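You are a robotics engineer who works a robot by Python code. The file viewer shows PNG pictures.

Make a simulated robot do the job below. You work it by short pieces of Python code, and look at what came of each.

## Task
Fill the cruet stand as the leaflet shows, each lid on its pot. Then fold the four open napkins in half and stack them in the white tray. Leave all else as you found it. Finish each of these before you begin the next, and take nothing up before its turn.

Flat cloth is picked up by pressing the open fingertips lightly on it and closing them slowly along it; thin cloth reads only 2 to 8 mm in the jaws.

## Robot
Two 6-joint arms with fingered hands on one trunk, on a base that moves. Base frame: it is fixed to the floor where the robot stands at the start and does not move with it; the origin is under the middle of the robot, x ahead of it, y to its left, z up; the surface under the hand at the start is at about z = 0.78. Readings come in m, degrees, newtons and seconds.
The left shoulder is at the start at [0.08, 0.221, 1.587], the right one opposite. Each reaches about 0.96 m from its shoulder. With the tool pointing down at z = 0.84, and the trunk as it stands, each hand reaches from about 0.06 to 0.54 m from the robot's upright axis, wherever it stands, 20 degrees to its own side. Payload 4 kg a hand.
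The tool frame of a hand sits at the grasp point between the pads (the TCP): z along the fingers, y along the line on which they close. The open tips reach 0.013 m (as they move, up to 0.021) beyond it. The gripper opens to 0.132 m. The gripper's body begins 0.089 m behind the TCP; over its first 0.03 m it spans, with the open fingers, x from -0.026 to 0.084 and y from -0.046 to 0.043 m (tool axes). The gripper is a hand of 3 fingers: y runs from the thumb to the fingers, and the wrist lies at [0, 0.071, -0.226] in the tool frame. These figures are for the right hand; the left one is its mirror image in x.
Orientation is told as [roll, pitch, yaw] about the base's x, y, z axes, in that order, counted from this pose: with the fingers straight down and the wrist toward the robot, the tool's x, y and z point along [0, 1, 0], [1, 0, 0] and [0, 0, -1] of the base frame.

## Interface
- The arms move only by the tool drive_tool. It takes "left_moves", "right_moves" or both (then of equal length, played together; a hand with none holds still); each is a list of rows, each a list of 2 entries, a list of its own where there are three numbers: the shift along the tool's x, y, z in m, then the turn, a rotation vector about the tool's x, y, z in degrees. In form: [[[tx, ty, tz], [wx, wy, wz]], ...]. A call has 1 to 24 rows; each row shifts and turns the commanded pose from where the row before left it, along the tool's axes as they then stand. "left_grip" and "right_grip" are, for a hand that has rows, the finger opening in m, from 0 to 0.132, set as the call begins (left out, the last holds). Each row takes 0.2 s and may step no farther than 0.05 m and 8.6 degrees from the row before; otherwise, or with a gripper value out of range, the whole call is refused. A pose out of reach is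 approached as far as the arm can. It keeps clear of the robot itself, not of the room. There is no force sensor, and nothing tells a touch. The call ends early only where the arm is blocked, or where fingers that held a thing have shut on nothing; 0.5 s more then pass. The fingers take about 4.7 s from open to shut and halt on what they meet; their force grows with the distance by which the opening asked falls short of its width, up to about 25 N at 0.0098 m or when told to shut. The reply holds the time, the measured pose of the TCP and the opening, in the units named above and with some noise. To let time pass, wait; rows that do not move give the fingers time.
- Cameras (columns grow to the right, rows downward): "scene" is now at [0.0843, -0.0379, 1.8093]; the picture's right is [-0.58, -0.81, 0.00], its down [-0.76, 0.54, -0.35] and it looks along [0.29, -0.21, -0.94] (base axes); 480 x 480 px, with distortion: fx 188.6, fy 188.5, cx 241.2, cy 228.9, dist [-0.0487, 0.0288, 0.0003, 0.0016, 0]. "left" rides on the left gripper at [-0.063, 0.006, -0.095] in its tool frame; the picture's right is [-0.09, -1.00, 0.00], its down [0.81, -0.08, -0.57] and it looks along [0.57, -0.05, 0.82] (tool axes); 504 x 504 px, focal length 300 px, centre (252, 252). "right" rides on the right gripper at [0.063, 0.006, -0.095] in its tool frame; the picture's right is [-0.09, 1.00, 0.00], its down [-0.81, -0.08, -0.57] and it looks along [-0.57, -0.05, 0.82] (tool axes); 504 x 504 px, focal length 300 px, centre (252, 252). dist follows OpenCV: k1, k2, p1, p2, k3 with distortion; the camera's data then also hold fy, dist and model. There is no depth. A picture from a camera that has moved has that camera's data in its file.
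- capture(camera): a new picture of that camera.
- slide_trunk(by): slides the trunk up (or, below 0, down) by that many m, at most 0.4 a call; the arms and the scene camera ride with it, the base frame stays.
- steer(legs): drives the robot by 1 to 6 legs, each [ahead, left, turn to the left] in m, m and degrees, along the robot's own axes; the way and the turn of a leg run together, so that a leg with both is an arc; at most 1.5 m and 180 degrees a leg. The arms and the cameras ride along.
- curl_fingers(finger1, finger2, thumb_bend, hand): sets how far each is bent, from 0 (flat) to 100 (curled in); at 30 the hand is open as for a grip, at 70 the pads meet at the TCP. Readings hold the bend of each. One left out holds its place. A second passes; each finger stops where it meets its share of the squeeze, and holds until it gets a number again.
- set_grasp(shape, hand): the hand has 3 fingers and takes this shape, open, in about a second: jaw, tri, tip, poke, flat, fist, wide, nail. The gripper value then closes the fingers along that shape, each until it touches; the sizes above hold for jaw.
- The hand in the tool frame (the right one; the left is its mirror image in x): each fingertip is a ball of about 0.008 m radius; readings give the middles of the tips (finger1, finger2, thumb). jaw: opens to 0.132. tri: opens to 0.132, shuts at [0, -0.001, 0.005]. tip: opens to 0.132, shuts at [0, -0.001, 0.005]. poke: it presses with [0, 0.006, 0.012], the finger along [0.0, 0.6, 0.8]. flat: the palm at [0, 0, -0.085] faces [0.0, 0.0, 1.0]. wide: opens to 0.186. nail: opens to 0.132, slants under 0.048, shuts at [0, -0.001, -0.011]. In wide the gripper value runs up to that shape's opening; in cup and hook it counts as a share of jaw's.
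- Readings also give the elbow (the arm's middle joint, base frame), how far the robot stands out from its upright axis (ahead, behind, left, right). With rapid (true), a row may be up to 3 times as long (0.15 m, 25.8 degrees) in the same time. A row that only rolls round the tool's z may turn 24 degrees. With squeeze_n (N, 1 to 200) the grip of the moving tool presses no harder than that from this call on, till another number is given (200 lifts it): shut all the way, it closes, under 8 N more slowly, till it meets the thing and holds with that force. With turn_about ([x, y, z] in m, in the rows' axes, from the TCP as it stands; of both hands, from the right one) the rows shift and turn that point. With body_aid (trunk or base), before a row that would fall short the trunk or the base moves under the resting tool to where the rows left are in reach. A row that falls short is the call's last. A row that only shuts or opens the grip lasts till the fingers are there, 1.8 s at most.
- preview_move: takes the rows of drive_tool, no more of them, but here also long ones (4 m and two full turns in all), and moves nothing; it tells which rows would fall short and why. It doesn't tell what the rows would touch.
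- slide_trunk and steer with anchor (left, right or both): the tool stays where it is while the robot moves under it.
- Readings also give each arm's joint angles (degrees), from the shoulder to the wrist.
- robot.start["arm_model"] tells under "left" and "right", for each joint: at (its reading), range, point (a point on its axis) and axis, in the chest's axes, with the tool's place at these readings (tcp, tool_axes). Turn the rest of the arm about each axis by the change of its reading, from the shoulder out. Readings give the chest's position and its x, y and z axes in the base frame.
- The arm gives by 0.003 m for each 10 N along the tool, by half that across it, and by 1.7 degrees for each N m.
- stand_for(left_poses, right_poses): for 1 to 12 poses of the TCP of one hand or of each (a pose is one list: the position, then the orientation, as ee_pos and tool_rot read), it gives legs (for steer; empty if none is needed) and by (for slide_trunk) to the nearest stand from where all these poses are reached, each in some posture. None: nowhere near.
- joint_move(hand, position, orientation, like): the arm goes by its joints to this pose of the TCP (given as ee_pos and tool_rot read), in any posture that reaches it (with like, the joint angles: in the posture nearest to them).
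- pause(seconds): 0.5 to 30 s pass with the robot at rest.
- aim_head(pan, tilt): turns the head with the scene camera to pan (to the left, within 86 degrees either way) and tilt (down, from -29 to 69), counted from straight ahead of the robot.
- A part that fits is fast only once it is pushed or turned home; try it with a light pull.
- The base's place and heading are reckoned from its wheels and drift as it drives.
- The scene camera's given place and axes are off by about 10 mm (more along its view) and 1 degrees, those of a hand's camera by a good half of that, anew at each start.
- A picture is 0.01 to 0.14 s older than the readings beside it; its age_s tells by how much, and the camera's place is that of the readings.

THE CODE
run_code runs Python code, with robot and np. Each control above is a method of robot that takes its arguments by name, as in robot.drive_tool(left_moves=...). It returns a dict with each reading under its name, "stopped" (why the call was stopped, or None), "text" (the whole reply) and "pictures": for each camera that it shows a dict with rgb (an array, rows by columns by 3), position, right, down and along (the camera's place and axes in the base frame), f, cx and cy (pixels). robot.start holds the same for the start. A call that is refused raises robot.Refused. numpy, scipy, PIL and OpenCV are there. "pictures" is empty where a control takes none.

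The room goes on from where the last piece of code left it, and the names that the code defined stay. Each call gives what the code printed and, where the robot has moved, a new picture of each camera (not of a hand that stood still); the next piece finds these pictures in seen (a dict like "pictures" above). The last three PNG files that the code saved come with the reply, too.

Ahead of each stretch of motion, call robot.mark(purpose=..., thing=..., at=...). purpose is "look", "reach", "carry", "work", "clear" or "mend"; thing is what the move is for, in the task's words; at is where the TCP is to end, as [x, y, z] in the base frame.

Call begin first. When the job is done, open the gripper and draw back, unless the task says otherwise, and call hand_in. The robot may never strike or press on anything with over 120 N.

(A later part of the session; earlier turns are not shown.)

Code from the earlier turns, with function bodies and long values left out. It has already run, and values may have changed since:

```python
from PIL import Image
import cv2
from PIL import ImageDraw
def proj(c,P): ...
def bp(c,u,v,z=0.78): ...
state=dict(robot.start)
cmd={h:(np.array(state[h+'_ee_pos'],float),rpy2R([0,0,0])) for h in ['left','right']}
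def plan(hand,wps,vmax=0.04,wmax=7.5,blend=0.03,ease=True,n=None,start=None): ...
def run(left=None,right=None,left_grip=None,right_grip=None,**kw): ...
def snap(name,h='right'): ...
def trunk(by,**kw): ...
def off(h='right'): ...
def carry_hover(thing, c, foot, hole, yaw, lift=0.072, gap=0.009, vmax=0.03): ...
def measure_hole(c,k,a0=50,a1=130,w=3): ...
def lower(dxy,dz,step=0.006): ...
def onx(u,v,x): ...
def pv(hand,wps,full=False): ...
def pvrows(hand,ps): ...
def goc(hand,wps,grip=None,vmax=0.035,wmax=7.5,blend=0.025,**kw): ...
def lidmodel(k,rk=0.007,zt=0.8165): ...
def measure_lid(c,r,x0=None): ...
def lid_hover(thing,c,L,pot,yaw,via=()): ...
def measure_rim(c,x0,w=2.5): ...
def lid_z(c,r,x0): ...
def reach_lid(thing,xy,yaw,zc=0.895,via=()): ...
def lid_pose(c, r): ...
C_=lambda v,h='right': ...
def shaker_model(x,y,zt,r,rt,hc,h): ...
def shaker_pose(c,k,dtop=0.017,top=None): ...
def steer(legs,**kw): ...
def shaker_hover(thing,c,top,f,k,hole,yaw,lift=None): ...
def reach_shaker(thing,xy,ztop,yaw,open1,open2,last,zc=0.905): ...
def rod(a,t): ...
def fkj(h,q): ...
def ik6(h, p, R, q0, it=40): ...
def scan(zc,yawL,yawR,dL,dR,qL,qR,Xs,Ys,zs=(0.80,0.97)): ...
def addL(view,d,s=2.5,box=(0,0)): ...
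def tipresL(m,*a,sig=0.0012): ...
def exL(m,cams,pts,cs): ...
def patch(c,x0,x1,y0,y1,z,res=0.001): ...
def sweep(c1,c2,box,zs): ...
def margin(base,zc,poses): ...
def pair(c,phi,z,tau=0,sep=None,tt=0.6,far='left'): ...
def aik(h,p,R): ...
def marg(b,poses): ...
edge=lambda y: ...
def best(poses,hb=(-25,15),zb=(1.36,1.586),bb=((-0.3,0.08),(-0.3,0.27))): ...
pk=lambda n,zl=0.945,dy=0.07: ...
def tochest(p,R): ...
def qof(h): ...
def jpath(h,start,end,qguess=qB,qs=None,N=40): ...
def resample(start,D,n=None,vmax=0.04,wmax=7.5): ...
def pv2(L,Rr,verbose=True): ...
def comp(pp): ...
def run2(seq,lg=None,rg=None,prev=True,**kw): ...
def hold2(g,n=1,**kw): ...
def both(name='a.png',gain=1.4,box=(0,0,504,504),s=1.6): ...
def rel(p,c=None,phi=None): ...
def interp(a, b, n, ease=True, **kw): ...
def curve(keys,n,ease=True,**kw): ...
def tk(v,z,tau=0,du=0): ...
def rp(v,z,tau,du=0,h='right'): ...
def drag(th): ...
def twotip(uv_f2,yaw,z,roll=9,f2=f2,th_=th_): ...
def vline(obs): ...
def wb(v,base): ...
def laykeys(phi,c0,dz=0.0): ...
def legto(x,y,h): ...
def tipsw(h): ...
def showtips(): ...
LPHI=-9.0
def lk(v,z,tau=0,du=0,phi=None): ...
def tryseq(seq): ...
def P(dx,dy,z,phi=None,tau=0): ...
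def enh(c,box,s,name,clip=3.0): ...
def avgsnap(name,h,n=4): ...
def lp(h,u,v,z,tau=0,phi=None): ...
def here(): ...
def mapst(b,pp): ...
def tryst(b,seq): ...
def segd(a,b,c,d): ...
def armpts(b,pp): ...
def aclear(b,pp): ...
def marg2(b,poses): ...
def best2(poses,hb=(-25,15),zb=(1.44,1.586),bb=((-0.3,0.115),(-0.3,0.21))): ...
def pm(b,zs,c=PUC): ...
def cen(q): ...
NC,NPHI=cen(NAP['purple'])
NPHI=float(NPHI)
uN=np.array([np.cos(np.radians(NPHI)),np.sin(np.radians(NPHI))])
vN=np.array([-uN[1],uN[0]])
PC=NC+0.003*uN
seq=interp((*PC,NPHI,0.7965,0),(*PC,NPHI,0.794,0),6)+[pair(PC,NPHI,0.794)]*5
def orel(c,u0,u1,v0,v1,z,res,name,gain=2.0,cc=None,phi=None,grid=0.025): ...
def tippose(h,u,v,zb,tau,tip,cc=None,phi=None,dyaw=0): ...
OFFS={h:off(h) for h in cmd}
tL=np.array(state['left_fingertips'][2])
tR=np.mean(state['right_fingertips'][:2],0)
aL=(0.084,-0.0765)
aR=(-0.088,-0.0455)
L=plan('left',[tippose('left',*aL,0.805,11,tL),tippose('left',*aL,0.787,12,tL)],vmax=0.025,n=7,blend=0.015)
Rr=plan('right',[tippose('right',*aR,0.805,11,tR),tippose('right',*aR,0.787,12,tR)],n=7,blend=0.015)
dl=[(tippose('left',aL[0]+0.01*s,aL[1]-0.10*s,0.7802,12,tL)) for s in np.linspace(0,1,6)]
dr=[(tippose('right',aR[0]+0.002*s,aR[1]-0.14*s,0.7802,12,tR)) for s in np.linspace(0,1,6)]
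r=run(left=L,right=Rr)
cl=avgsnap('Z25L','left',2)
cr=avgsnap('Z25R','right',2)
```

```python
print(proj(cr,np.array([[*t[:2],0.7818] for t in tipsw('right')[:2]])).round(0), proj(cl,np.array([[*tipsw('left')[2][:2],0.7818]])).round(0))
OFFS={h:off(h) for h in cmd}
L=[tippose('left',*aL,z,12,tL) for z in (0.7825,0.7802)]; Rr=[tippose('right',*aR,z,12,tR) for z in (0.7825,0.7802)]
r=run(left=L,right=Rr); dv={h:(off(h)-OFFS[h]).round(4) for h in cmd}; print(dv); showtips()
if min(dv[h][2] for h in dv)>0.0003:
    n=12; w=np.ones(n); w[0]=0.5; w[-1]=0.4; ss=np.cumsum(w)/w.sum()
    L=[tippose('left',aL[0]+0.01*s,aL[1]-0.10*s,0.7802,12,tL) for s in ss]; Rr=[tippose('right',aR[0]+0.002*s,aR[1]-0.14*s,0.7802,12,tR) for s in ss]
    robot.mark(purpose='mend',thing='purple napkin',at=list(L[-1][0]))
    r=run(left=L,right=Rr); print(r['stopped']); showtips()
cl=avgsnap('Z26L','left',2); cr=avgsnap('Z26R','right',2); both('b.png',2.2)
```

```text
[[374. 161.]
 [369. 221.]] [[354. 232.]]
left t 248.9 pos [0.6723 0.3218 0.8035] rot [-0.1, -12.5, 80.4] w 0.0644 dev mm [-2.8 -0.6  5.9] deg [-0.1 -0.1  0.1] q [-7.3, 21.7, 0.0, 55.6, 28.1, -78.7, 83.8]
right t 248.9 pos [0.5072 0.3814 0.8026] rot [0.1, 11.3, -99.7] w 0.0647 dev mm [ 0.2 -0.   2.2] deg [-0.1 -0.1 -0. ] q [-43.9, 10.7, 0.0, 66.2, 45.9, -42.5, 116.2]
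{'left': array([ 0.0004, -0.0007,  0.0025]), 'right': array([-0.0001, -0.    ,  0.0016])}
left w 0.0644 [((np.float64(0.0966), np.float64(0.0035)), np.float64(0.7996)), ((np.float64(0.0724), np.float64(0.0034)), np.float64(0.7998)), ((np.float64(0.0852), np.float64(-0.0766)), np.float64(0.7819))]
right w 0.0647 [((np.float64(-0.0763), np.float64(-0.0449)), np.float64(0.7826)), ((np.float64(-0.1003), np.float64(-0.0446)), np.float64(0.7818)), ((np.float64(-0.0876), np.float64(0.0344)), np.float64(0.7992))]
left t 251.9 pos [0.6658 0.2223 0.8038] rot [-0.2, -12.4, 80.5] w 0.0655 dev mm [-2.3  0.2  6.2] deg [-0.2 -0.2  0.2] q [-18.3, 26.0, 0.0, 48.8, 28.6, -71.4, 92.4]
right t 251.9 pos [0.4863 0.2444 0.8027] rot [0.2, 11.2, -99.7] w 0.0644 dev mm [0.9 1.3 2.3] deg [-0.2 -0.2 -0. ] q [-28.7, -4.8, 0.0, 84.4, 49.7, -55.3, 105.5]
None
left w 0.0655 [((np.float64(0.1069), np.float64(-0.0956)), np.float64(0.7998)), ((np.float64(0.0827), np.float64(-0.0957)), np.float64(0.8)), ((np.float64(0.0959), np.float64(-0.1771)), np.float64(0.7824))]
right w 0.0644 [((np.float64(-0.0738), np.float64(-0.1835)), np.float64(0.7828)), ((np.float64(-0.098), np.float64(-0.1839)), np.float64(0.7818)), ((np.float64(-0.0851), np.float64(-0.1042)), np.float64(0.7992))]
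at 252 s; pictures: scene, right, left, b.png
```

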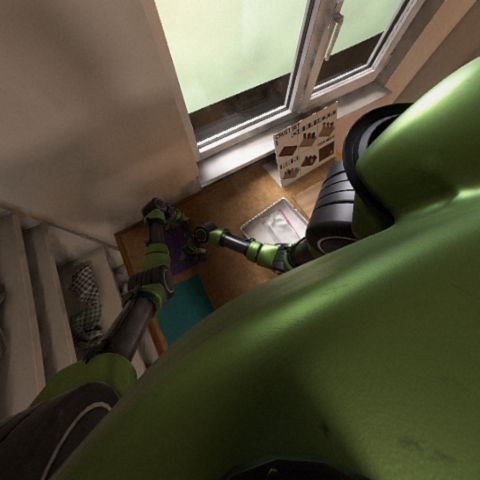

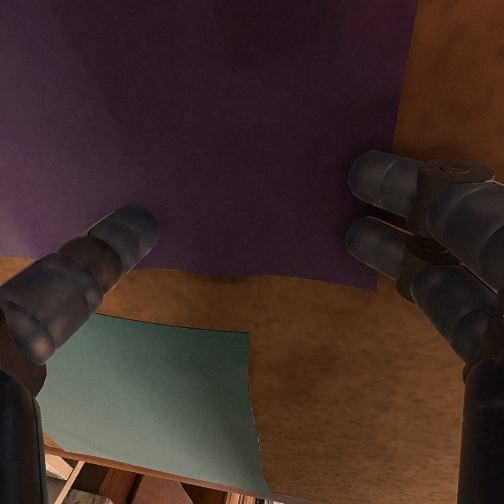

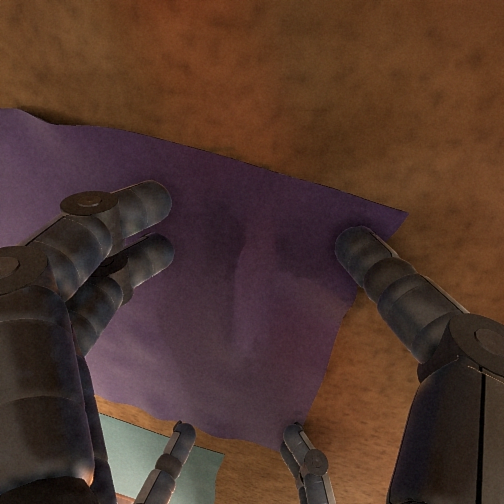

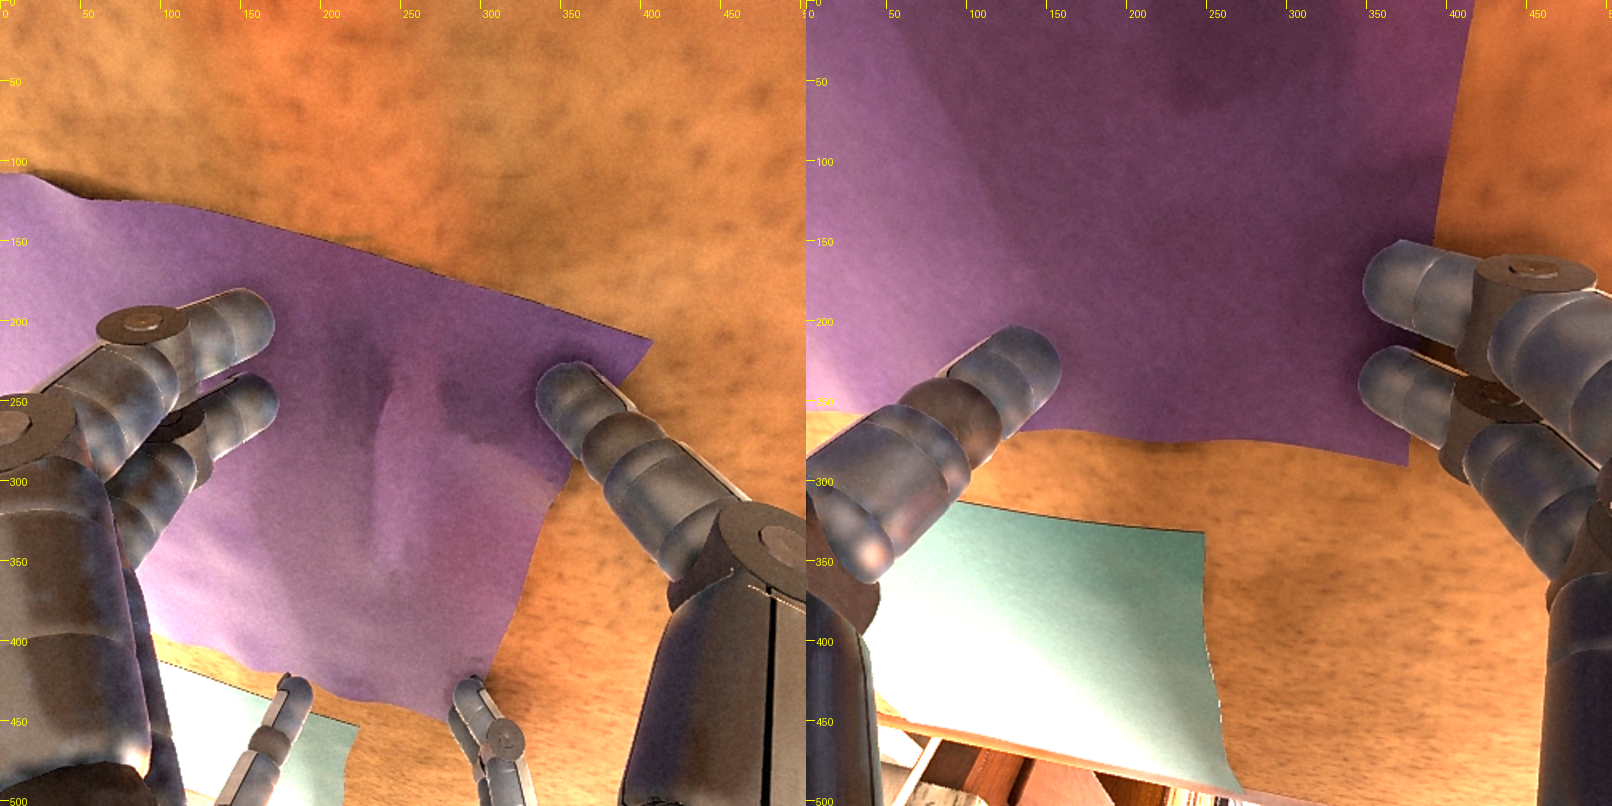

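```python
SEP=0.09
C2=NC-0.066*vN
tg=comp(pair(C2,NPHI,0.864))
up={h:(cmd[h][0]+[0,0,0.022],cmd[h][1]) for h in cmd}
L=plan('left',[up['left'],tg['left']],n=7,blend=0.015); Rr=plan('right',[up['right'],tg['right']],n=7,blend=0.015)
assert pv2(L,Rr)
robot.mark(purpose='reach',thing='purple napkin',at=list(pair(C2,NPHI,0.7935)['left'][0]))
r=run(left=L[:1],right=Rr[:1]) if False else None
r=run(left=L,right=Rr,left_grip=0.024,right_grip=0.024); print(r['stopped']); showtips()
cl=avgsnap('Z27L','left',3); cr=avgsnap('Z27R','right',3); both('b.png',2.2)
orel(cl,-0.17,0.17,-0.23,0.1,0.782,0.0004,'o.png',2.2); orel(cr,-0.17,0.02,-0.23,0.1,0.782,0.0004,'o2.png',2.6)
```

```text
left t 253.8 pos [0.6731 0.293  0.8641] rot [-0.1, -0.4, 80.4] w 0.0242 dev mm [-2.9  0.4  3.4] deg [-0.2 -0.1  0.1] q [-5.0, 20.1, 0.0, 66.9, 39.5, -89.0, 86.1]
right t 253.8 pos [0.4955 0.3233 0.8639] rot [-0.1, -0.5, -99.7] w 0.0226 dev mm [0.5 0.2 0.5] deg [ 0.1  0.1 -0. ] q [-42.8, 5.7, 0.0, 86.3, 27.4, -62.4, 134.0]
None
left w 0.0242 [((np.float64(0.1031), np.float64(-0.0453)), np.float64(0.8508)), ((np.float64(0.0781), np.float64(-0.0456)), np.float64(0.8507)), ((np.float64(0.0904), np.float64(-0.0871)), np.float64(0.8525))]
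right w 0.0226 [((np.float64(-0.0783), np.float64(-0.0861)), np.float64(0.8511)), ((np.float64(-0.1022), np.float64(-0.0864)), np.float64(0.8512)), ((np.float64(-0.0893), np.float64(-0.0451)), np.float64(0.8514))]
at 254 s; pictures: scene, right, left, b.png, o.png, o2.png
```

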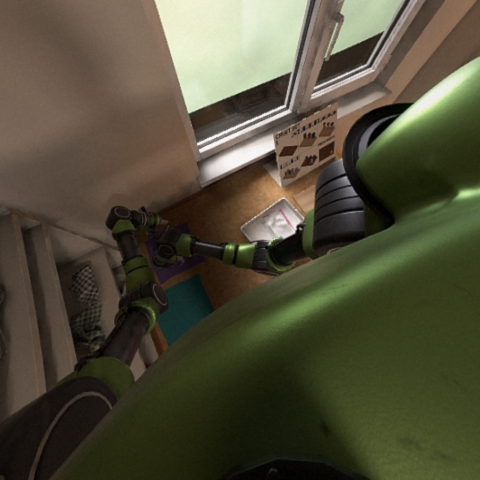

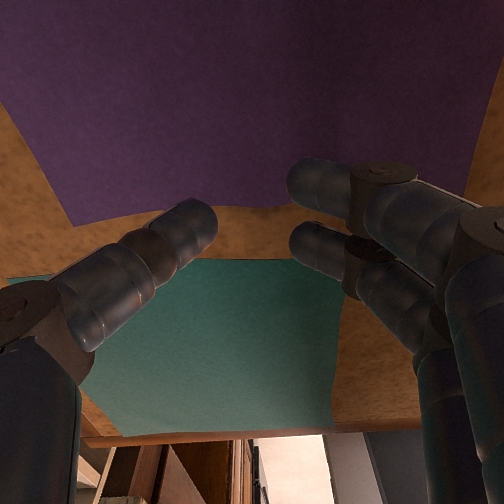

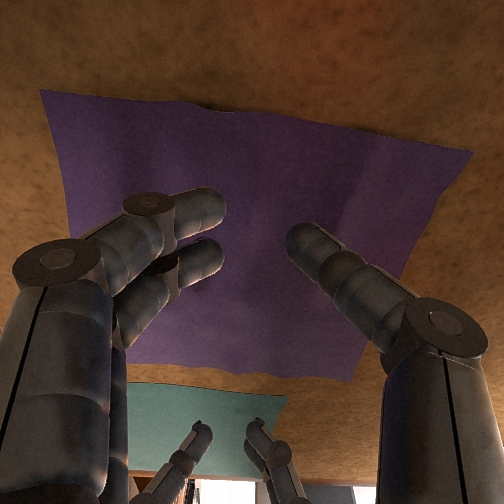

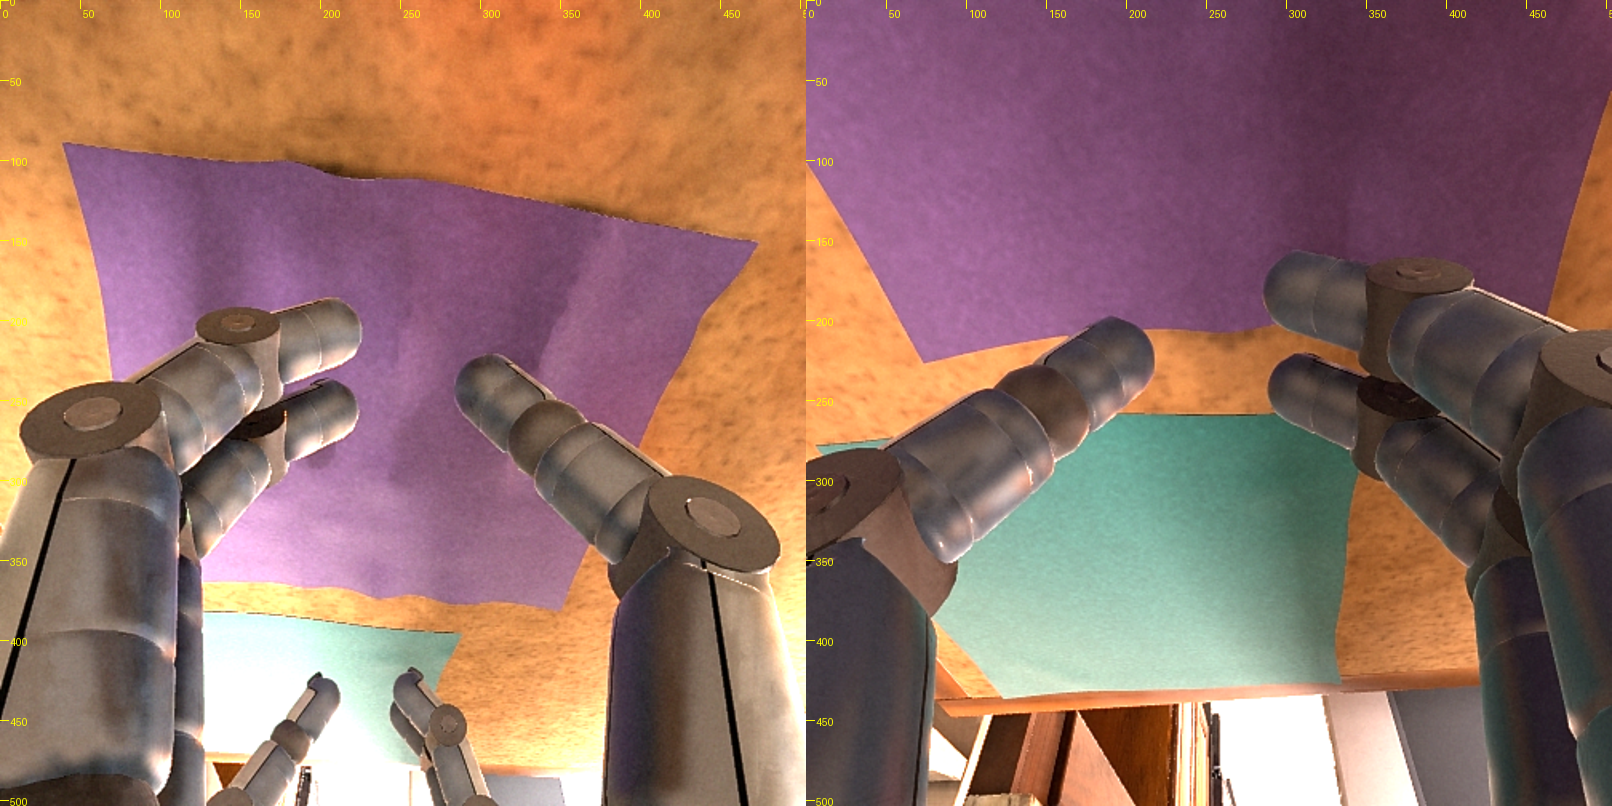

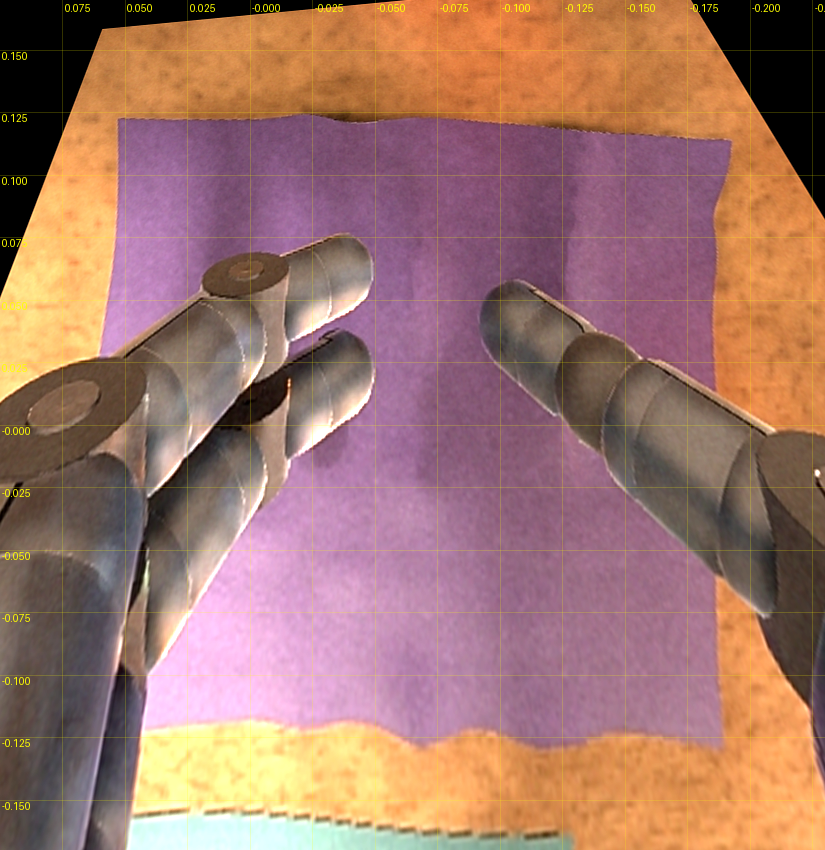

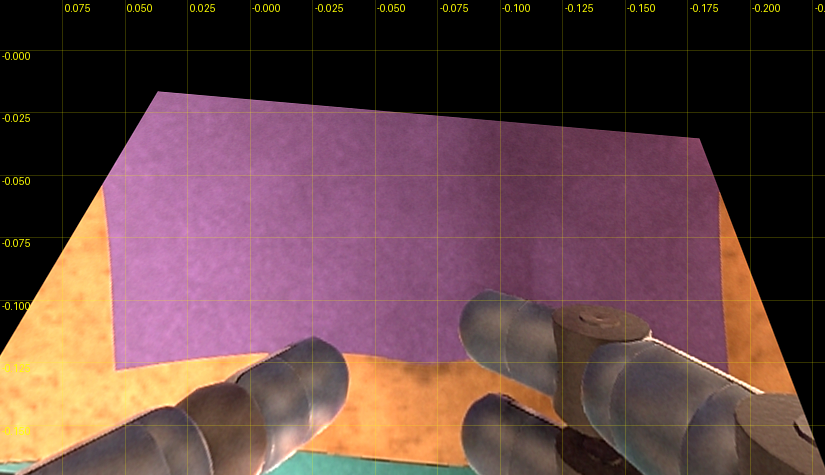

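```python
NC=NC-0.002*uN-0.0682*vN; NPHI=-10.0
uN=np.array([np.cos(np.radians(NPHI)),np.sin(np.radians(NPHI))]); vN=np.array([-uN[1],uN[0]]); PC=NC.copy()
OFFS={h:off(h) for h in cmd}
c0=(np.array(state['left_ee_pos'])+state['right_ee_pos'])/2
r=run2(interp((c0[0],c0[1],-9.7,c0[2],0),(*PC,NPHI,0.800,0),4))
OFFS={h:off(h) for h in cmd}
robot.mark(purpose='work',thing='purple napkin',at=list(pair(PC,NPHI,0.793)['left'][0]))
r=run2(interp((*PC,NPHI,0.7995,0),(*PC,NPHI,0.7928,0),2),prev=False)
showtips(); dv={h:(off(h)-OFFS[h]).round(4) for h in cmd}; print(dv)
cl=snap('Z28L','left'); cr=snap('Z28R','right')
if min(dv[h][2] for h in dv)>0.0009:
    r=hold2(0.0,6); print(r['stopped']); showtips()
cl=avgsnap('Z29L','left',2); cr=avgsnap('Z29R','right',2); both('b.png',2.4)
```

```text
left t 255.2 pos [0.6699 0.2899 0.8003] rot [0.1, -0.4, 79.9] w 0.0238 dev mm [-3.4 -0.2  3.7] deg [-0.2  0.1 -0.1] q [-5.4, 23.6, 0.0, 50.6, 40.3, -79.4, 77.8]
right t 255.2 pos [0.4931 0.3224 0.8   ] rot [0.2, -0.7, -100.2] w 0.0226 dev mm [0.4 0.9 0.5] deg [-0.1 -0.2 -0.2] q [-43.2, 7.1, 0.0, 73.8, 30.0, -52.2, 128.5]
left t 256.1 pos [0.6709 0.2899 0.7947] rot [-0.1, -0.4, 79.9] w 0.0242 dev mm [-2.9 -0.7  5.6] deg [-0.2 -0.1 -0.1] q [-5.3, 24.5, 0.0, 47.9, 40.6, -78.1, 76.5]
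right t 256.1 pos [0.493  0.3215 0.7948] rot [0.3, -0.5, -100.1] w 0.0234 dev mm [0.3 0.7 2.5] deg [ 0.  -0.3 -0.1] q [-43.0, 7.3, 0.0, 72.5, 30.6, -51.2, 127.5]
left w 0.0242 [((np.float64(0.1035), np.float64(0.02)), np.float64(0.7814)), ((np.float64(0.0785), np.float64(0.0197)), np.float64(0.7813)), ((np.float64(0.0907), np.float64(-0.0218)), np.float64(0.7831))]
right w 0.0234 [((np.float64(-0.0785), np.float64(-0.0206)), np.float64(0.782)), ((np.float64(-0.1024), np.float64(-0.0209)), np.float64(0.782)), ((np.float64(-0.09), np.float64(0.0199)), np.float64(0.7835))]
{'left': array([ 0.0005, -0.0006,  0.0019]), 'right': array([-0.0001, -0.0002,  0.002 ])}
left t 258.9 pos [0.671  0.2898 0.7939] rot [0.1, -0.4, 79.9] w 0.0 dev mm [-2.8 -0.8  4.8] deg [-0.2  0.1 -0.1] q [-5.3, 24.7, 0.0, 47.5, 40.6, -78.1, 76.5]
right t 258.9 pos [0.4937 0.3208 0.7948] rot [0.3, -0.6, -100.2] w 0.0 dev mm [ 1.  -0.   2.5] deg [-0.1 -0.3 -0.2] q [-43.0, 7.3, 0.0, 72.6, 30.4, -51.3, 127.7]
None
left w 0.0 [((np.float64(0.1026), np.float64(0.0028)), np.float64(0.7813)), ((np.float64(0.0783), np.float64(0.002)), np.float64(0.7817)), ((np.float64(0.0908), np.float64(-0.0077)), np.float64(0.7833))]
right w 0.0 [((np.float64(-0.0772), np.float64(-0.0034)), np.float64(0.7806)), ((np.float64(-0.1016), np.float64(-0.0048)), np.float64(0.7817)), ((np.float64(-0.0895), np.float64(0.0049)), np.float64(0.7837))]
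at 259 s; pictures: scene, right, left, b.png
```

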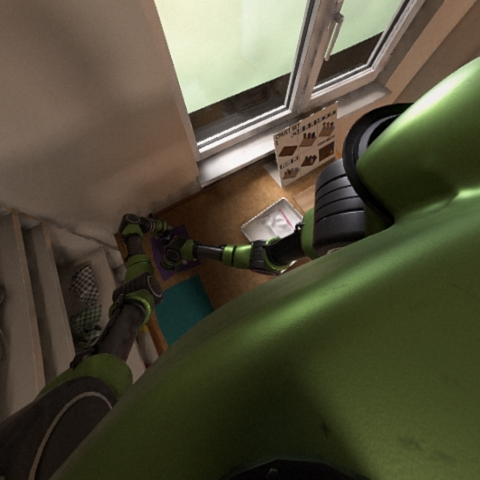

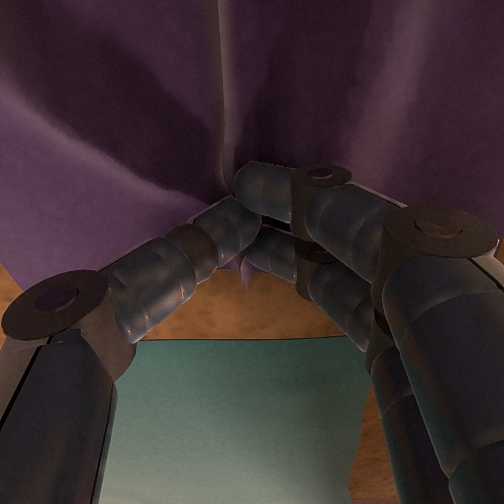

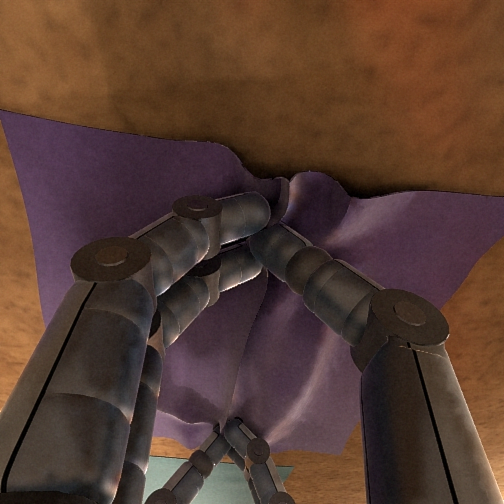

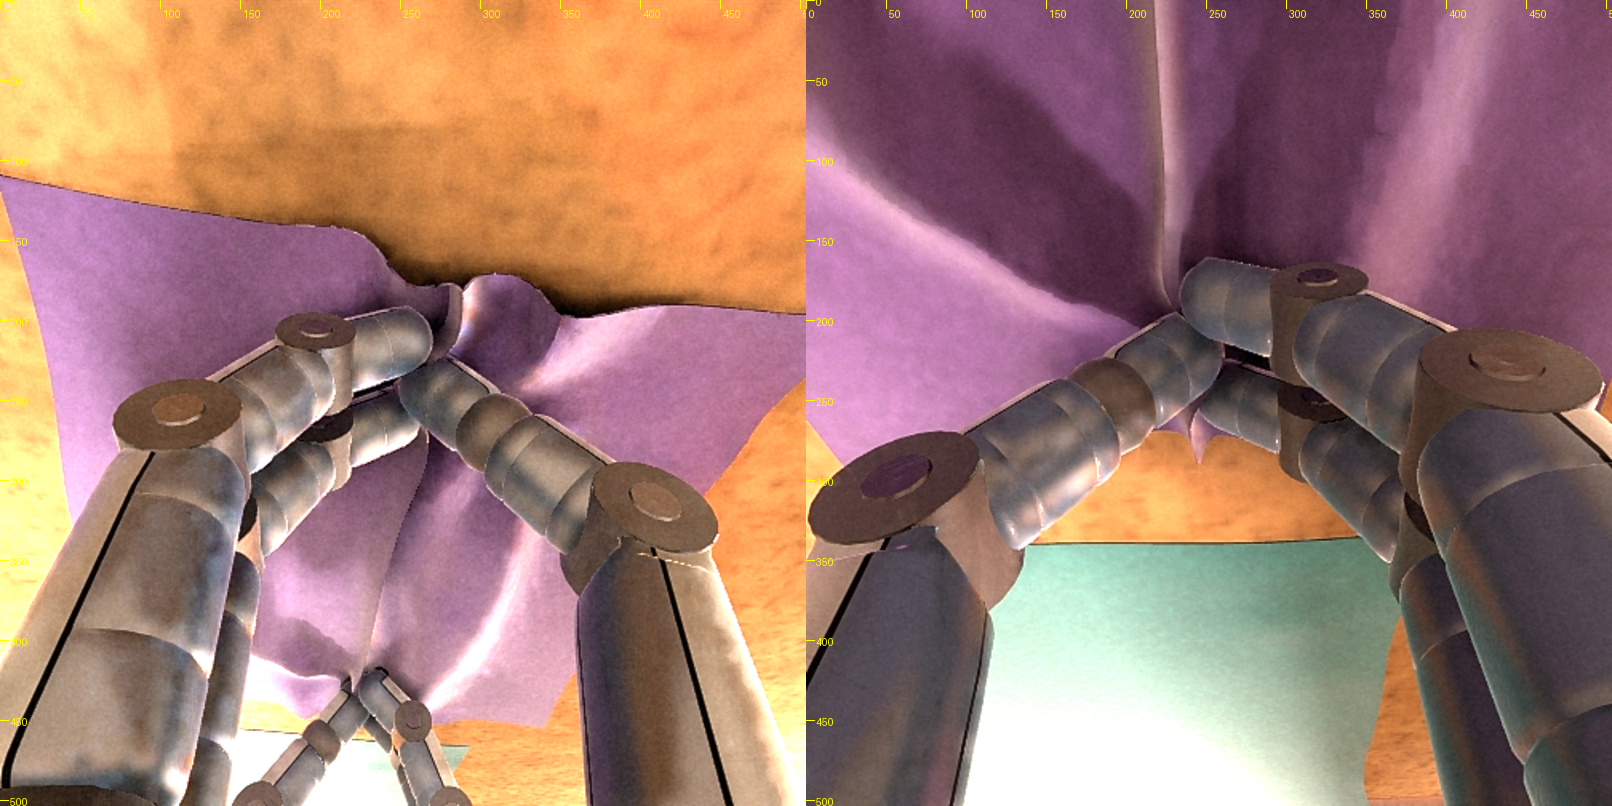

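```python
robot.mark(purpose='work',thing='purple napkin',at=list(pair(PC,NPHI,0.95)['left'][0]))
r=run2(interp((*PC,NPHI,0.7928,0),(*PC,NPHI,0.83,0),5)); print(r['stopped'])
showtips(); cl=avgsnap('Z30L','left',2); cr=avgsnap('Z30R','right',2); both('b.png',2.2)
```

```text
left t 260.4 pos [0.6707 0.2907 0.8297] rot [0.1, -0.4, 79.8] w 0.0 dev mm [-3.1  0.1  3.4] deg [-0.2  0.1 -0.2] q [-5.3, 21.6, 0.0, 58.9, 39.7, -84.3, 81.8]
right t 260.4 pos [0.4928 0.321  0.8298] rot [0.2, -0.6, -100.2] w 0.0 dev mm [0.1 0.2 0.3] deg [-0.  -0.2 -0.2] q [-43.1, 5.8, 0.0, 80.5, 28.2, -56.9, 131.6]
None
left w 0.0 [((np.float64(0.1022), np.float64(0.0036)), np.float64(0.8171)), ((np.float64(0.0779), np.float64(0.0029)), np.float64(0.8175)), ((np.float64(0.0897), np.float64(-0.0056)), np.float64(0.8186))]
right w 0.0 [((np.float64(-0.0781), np.float64(-0.0034)), np.float64(0.8156)), ((np.float64(-0.1025), np.float64(-0.0048)), np.float64(0.8167)), ((np.float64(-0.0905), np.float64(0.0049)), np.float64(0.8187))]
at 260 s; pictures: scene, right, left, b.png
```

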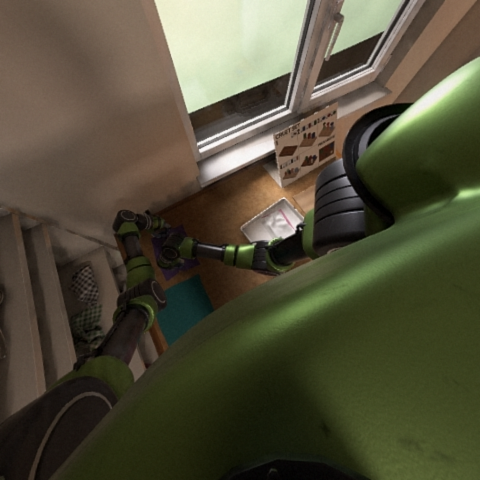

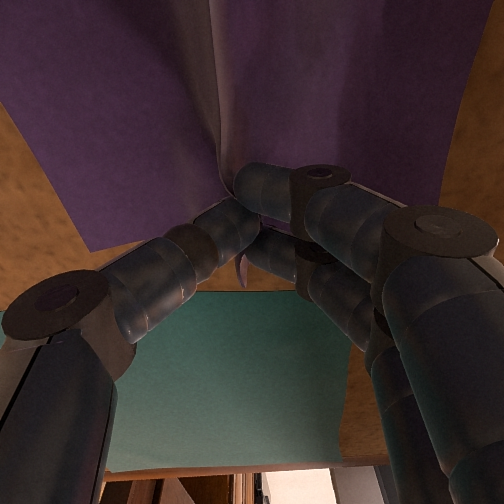

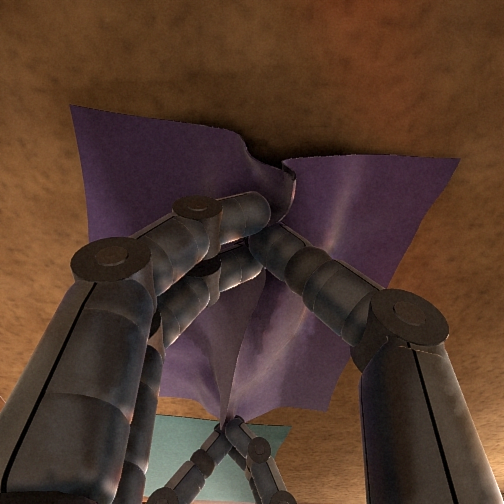

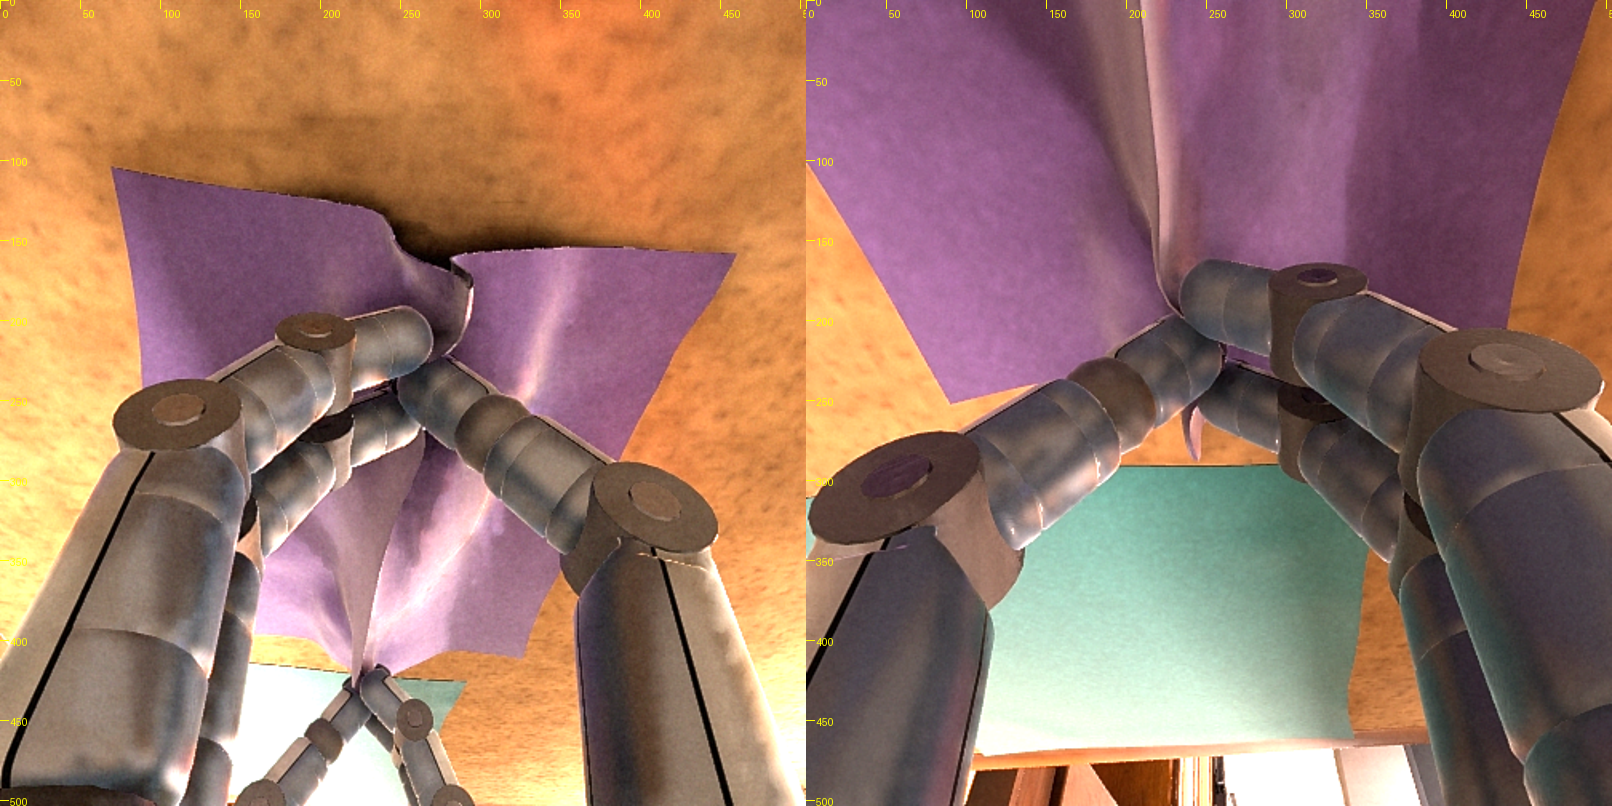

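```python
for n,c,u,v in [('FL',cl,69.5,104.5),('FR',cl,460.5,158.5),('NR',cl,328,411),('NL',cr,90,252)]:
    p=bp(c,u,v,0.7818); print(n,np.round(p,4),rel(p,PC))
hb=here(); print(hb)
for zc in (hb[3],1.536,1.56,1.586): print(zc,[round(aclear((*hb[:3],zc),pair(PC,NPHI,z)),3) for z in (0.88,0.92,0.955)])
layall=[pair(k[:2],k[2],k[3],k[4]) for k in (lk(0.06,0.955),lk(-0.09,0.955),lk(-0.062,0.824,20),lk(0.04,0.824,-22))]
for zc in (1.536,1.56,1.586): print(zc,best2(layall,zb=(zc-0.001,zc)))
```

```text
FL [0.7189 0.3686 0.7818] [0.1242 0.0854]
FR [0.6808 0.1907 0.7818] [ 0.1176 -0.0965]
NR [0.44   0.238  0.7818] [-0.1278 -0.0916]
NL [0.4736 0.4181 0.7818] [-0.1259  0.0915]
[0.0962, 0.2066, -2.0, 1.4864]
1.4864 [np.float64(0.124), np.float64(0.113), np.float64(0.104)]
1.536 [np.float64(0.138), np.float64(0.126), np.float64(0.117)]
1.56 [np.float64(0.146), np.float64(0.133), np.float64(0.123)]
1.586 [np.float64(0.156), np.float64(0.142), np.float64(0.131)]
1.536 (array([ -0.048,  -0.014, -18.831,   1.536]), (np.float64(13.827642175010979), 3, 'right', 'az'))
1.56 (array([ -0.006,   0.015, -24.657,   1.559]), (np.float64(11.629107732585453), 3, 'right', 'az'))
1.586 (array([-0.061, -0.175,  0.674,  1.585]), (np.float64(7.012479823511988), 3, 'right', 'az'))
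at 260 s; pictures: none, as the robot has not moved
```

```python
robot.mark(purpose='work',thing='purple napkin',at=list(pair(PC,NPHI,0.957)['left'][0]))
r=trunk(0.05)
r=run2(interp((*PC,NPHI,0.88,0),(*PC,NPHI,0.957,0),6)); print(r['stopped'])
cl=avgsnap('Z31L','left',2); cr=avgsnap('Z31R','right',2); both('b.png',2.0)
enh(cl,(150,60,400,440),2.8,'z.png',2.5)
```

```text
left t 261.5 pos [0.6708 0.2901 0.8785] rot [0.1, -0.4, 79.9] w 0.0 dev mm [-3.  -0.5  2.2] deg [-0.2  0.1 -0.1] q [-5.4, 21.6, 0.0, 58.5, 39.7, -84.0, 81.7]
right t 261.5 pos [0.4932 0.3205 0.8791] rot [0.2, -0.7, -100.2] w 0.0 dev mm [ 0.5 -0.3 -0.4] deg [-0.1 -0.2 -0.2] q [-43.0, 5.9, 0.0, 80.3, 28.2, -56.9, 131.4]
left t 263.5 pos [0.671  0.2902 0.9569] rot [0.1, -0.4, 79.8] w 0.0 dev mm [-2.8 -0.4  3.6] deg [-0.2  0.1 -0.2] q [-5.4, 19.4, 0.0, 75.2, 39.7, -95.2, 90.9]
right t 263.5 pos [0.4932 0.3203 0.9564] rot [0.2, -0.7, -100.2] w 0.0 dev mm [ 0.5 -0.5 -0.1] deg [-0.1 -0.2 -0.2] q [-43.0, 5.0, 0.0, 94.3, 25.1, -68.6, 138.1]
None
at 264 s; pictures: scene, right, left, b.png, z.png
```

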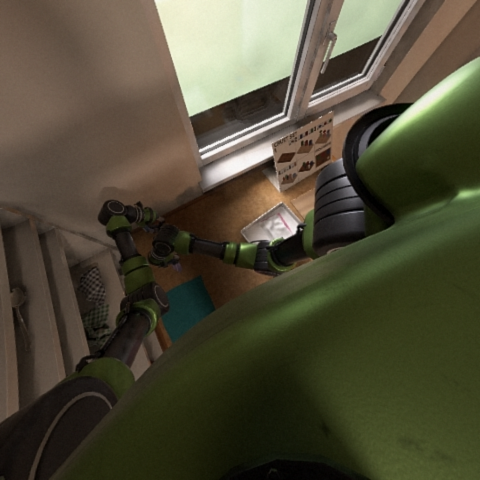

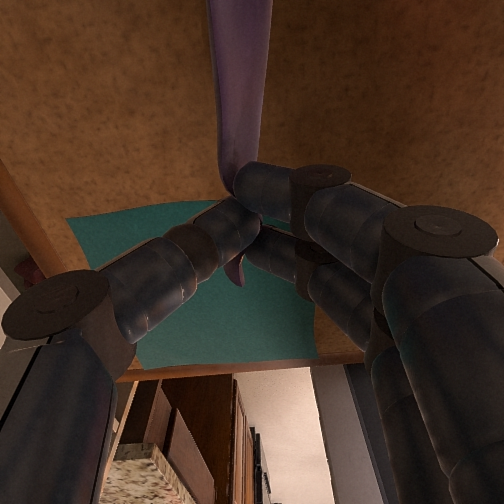

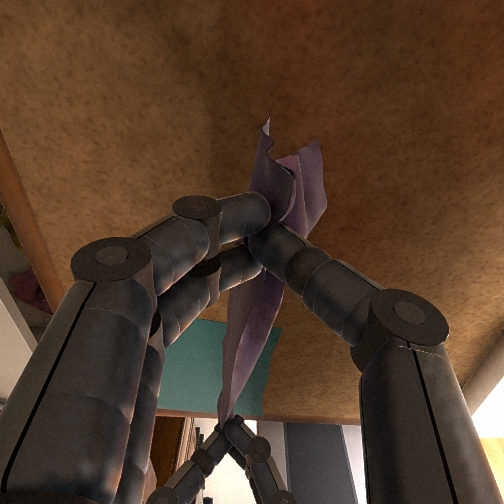

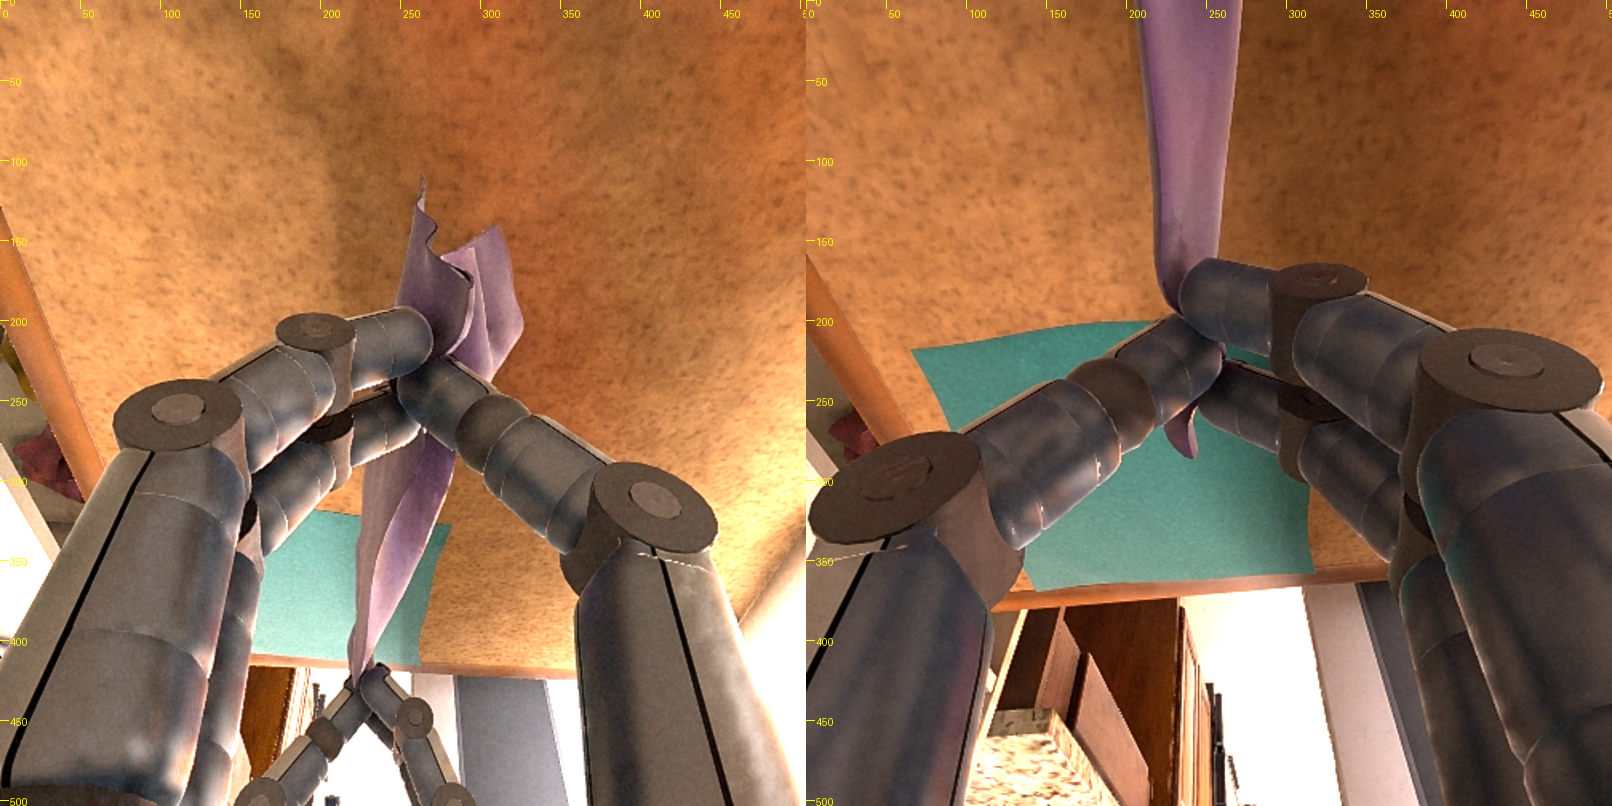

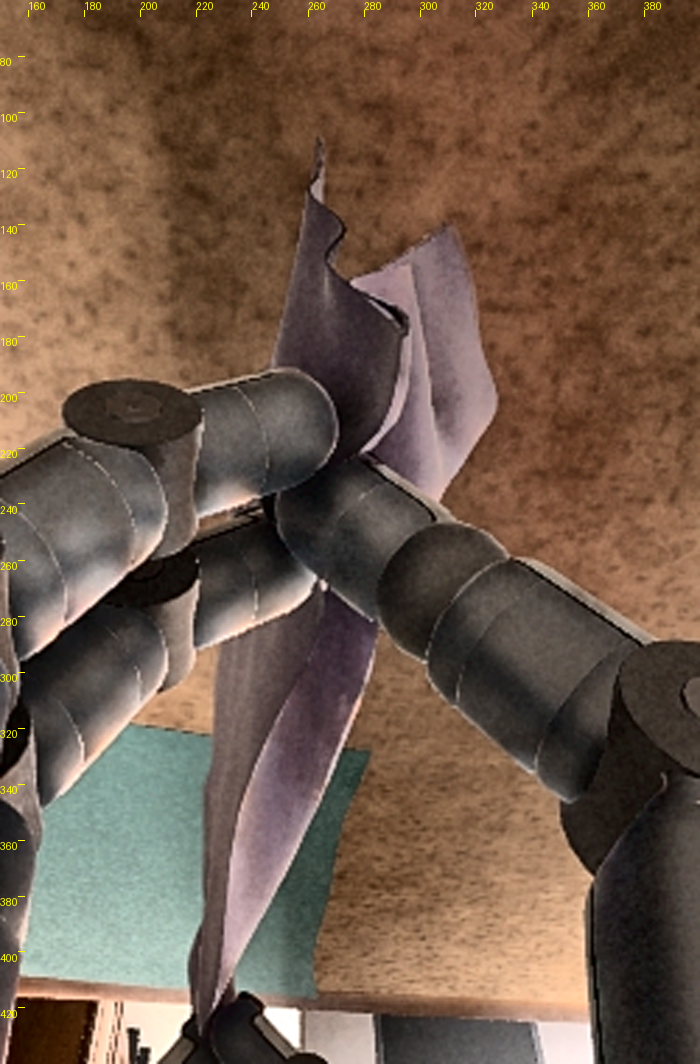

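```python
TB=(-0.05,-0.016,-18.8)
robot.mark(purpose='carry',thing='purple napkin',at=list(pair(lk(0.028,0.819)[:2],LPHI,0.819)['left'][0]))
r=steer([legto(*TB)])
cl=avgsnap('Z32L','left',2); cr=avgsnap('Z32R','right',2); both('b.png',1.2)
```

```text
left t 266.0 pos [ 0.53   -0.0986  0.9553] rot [0.2, -0.3, 63.6] w 0.0 dev mm [-2.8  0.4  3.6] deg [0. 0. 0.] q [-5.3, 19.4, 0.0, 75.1, 39.6, -95.1, 90.8]
right t 266.0 pos [ 0.3678 -0.0198  0.9559] rot [0.1, -0.8, -116.4] w 0.0 dev mm [ 0.3 -0.6 -0.1] deg [0. 0. 0.] q [-43.0, 5.1, 0.0, 94.3, 25.2, -68.7, 138.1]
[-0.0487, -0.0245, -18.3] [-0.0442, -0.0166, 1.5362] None
at 266 s; pictures: scene, right, left, b.png
```

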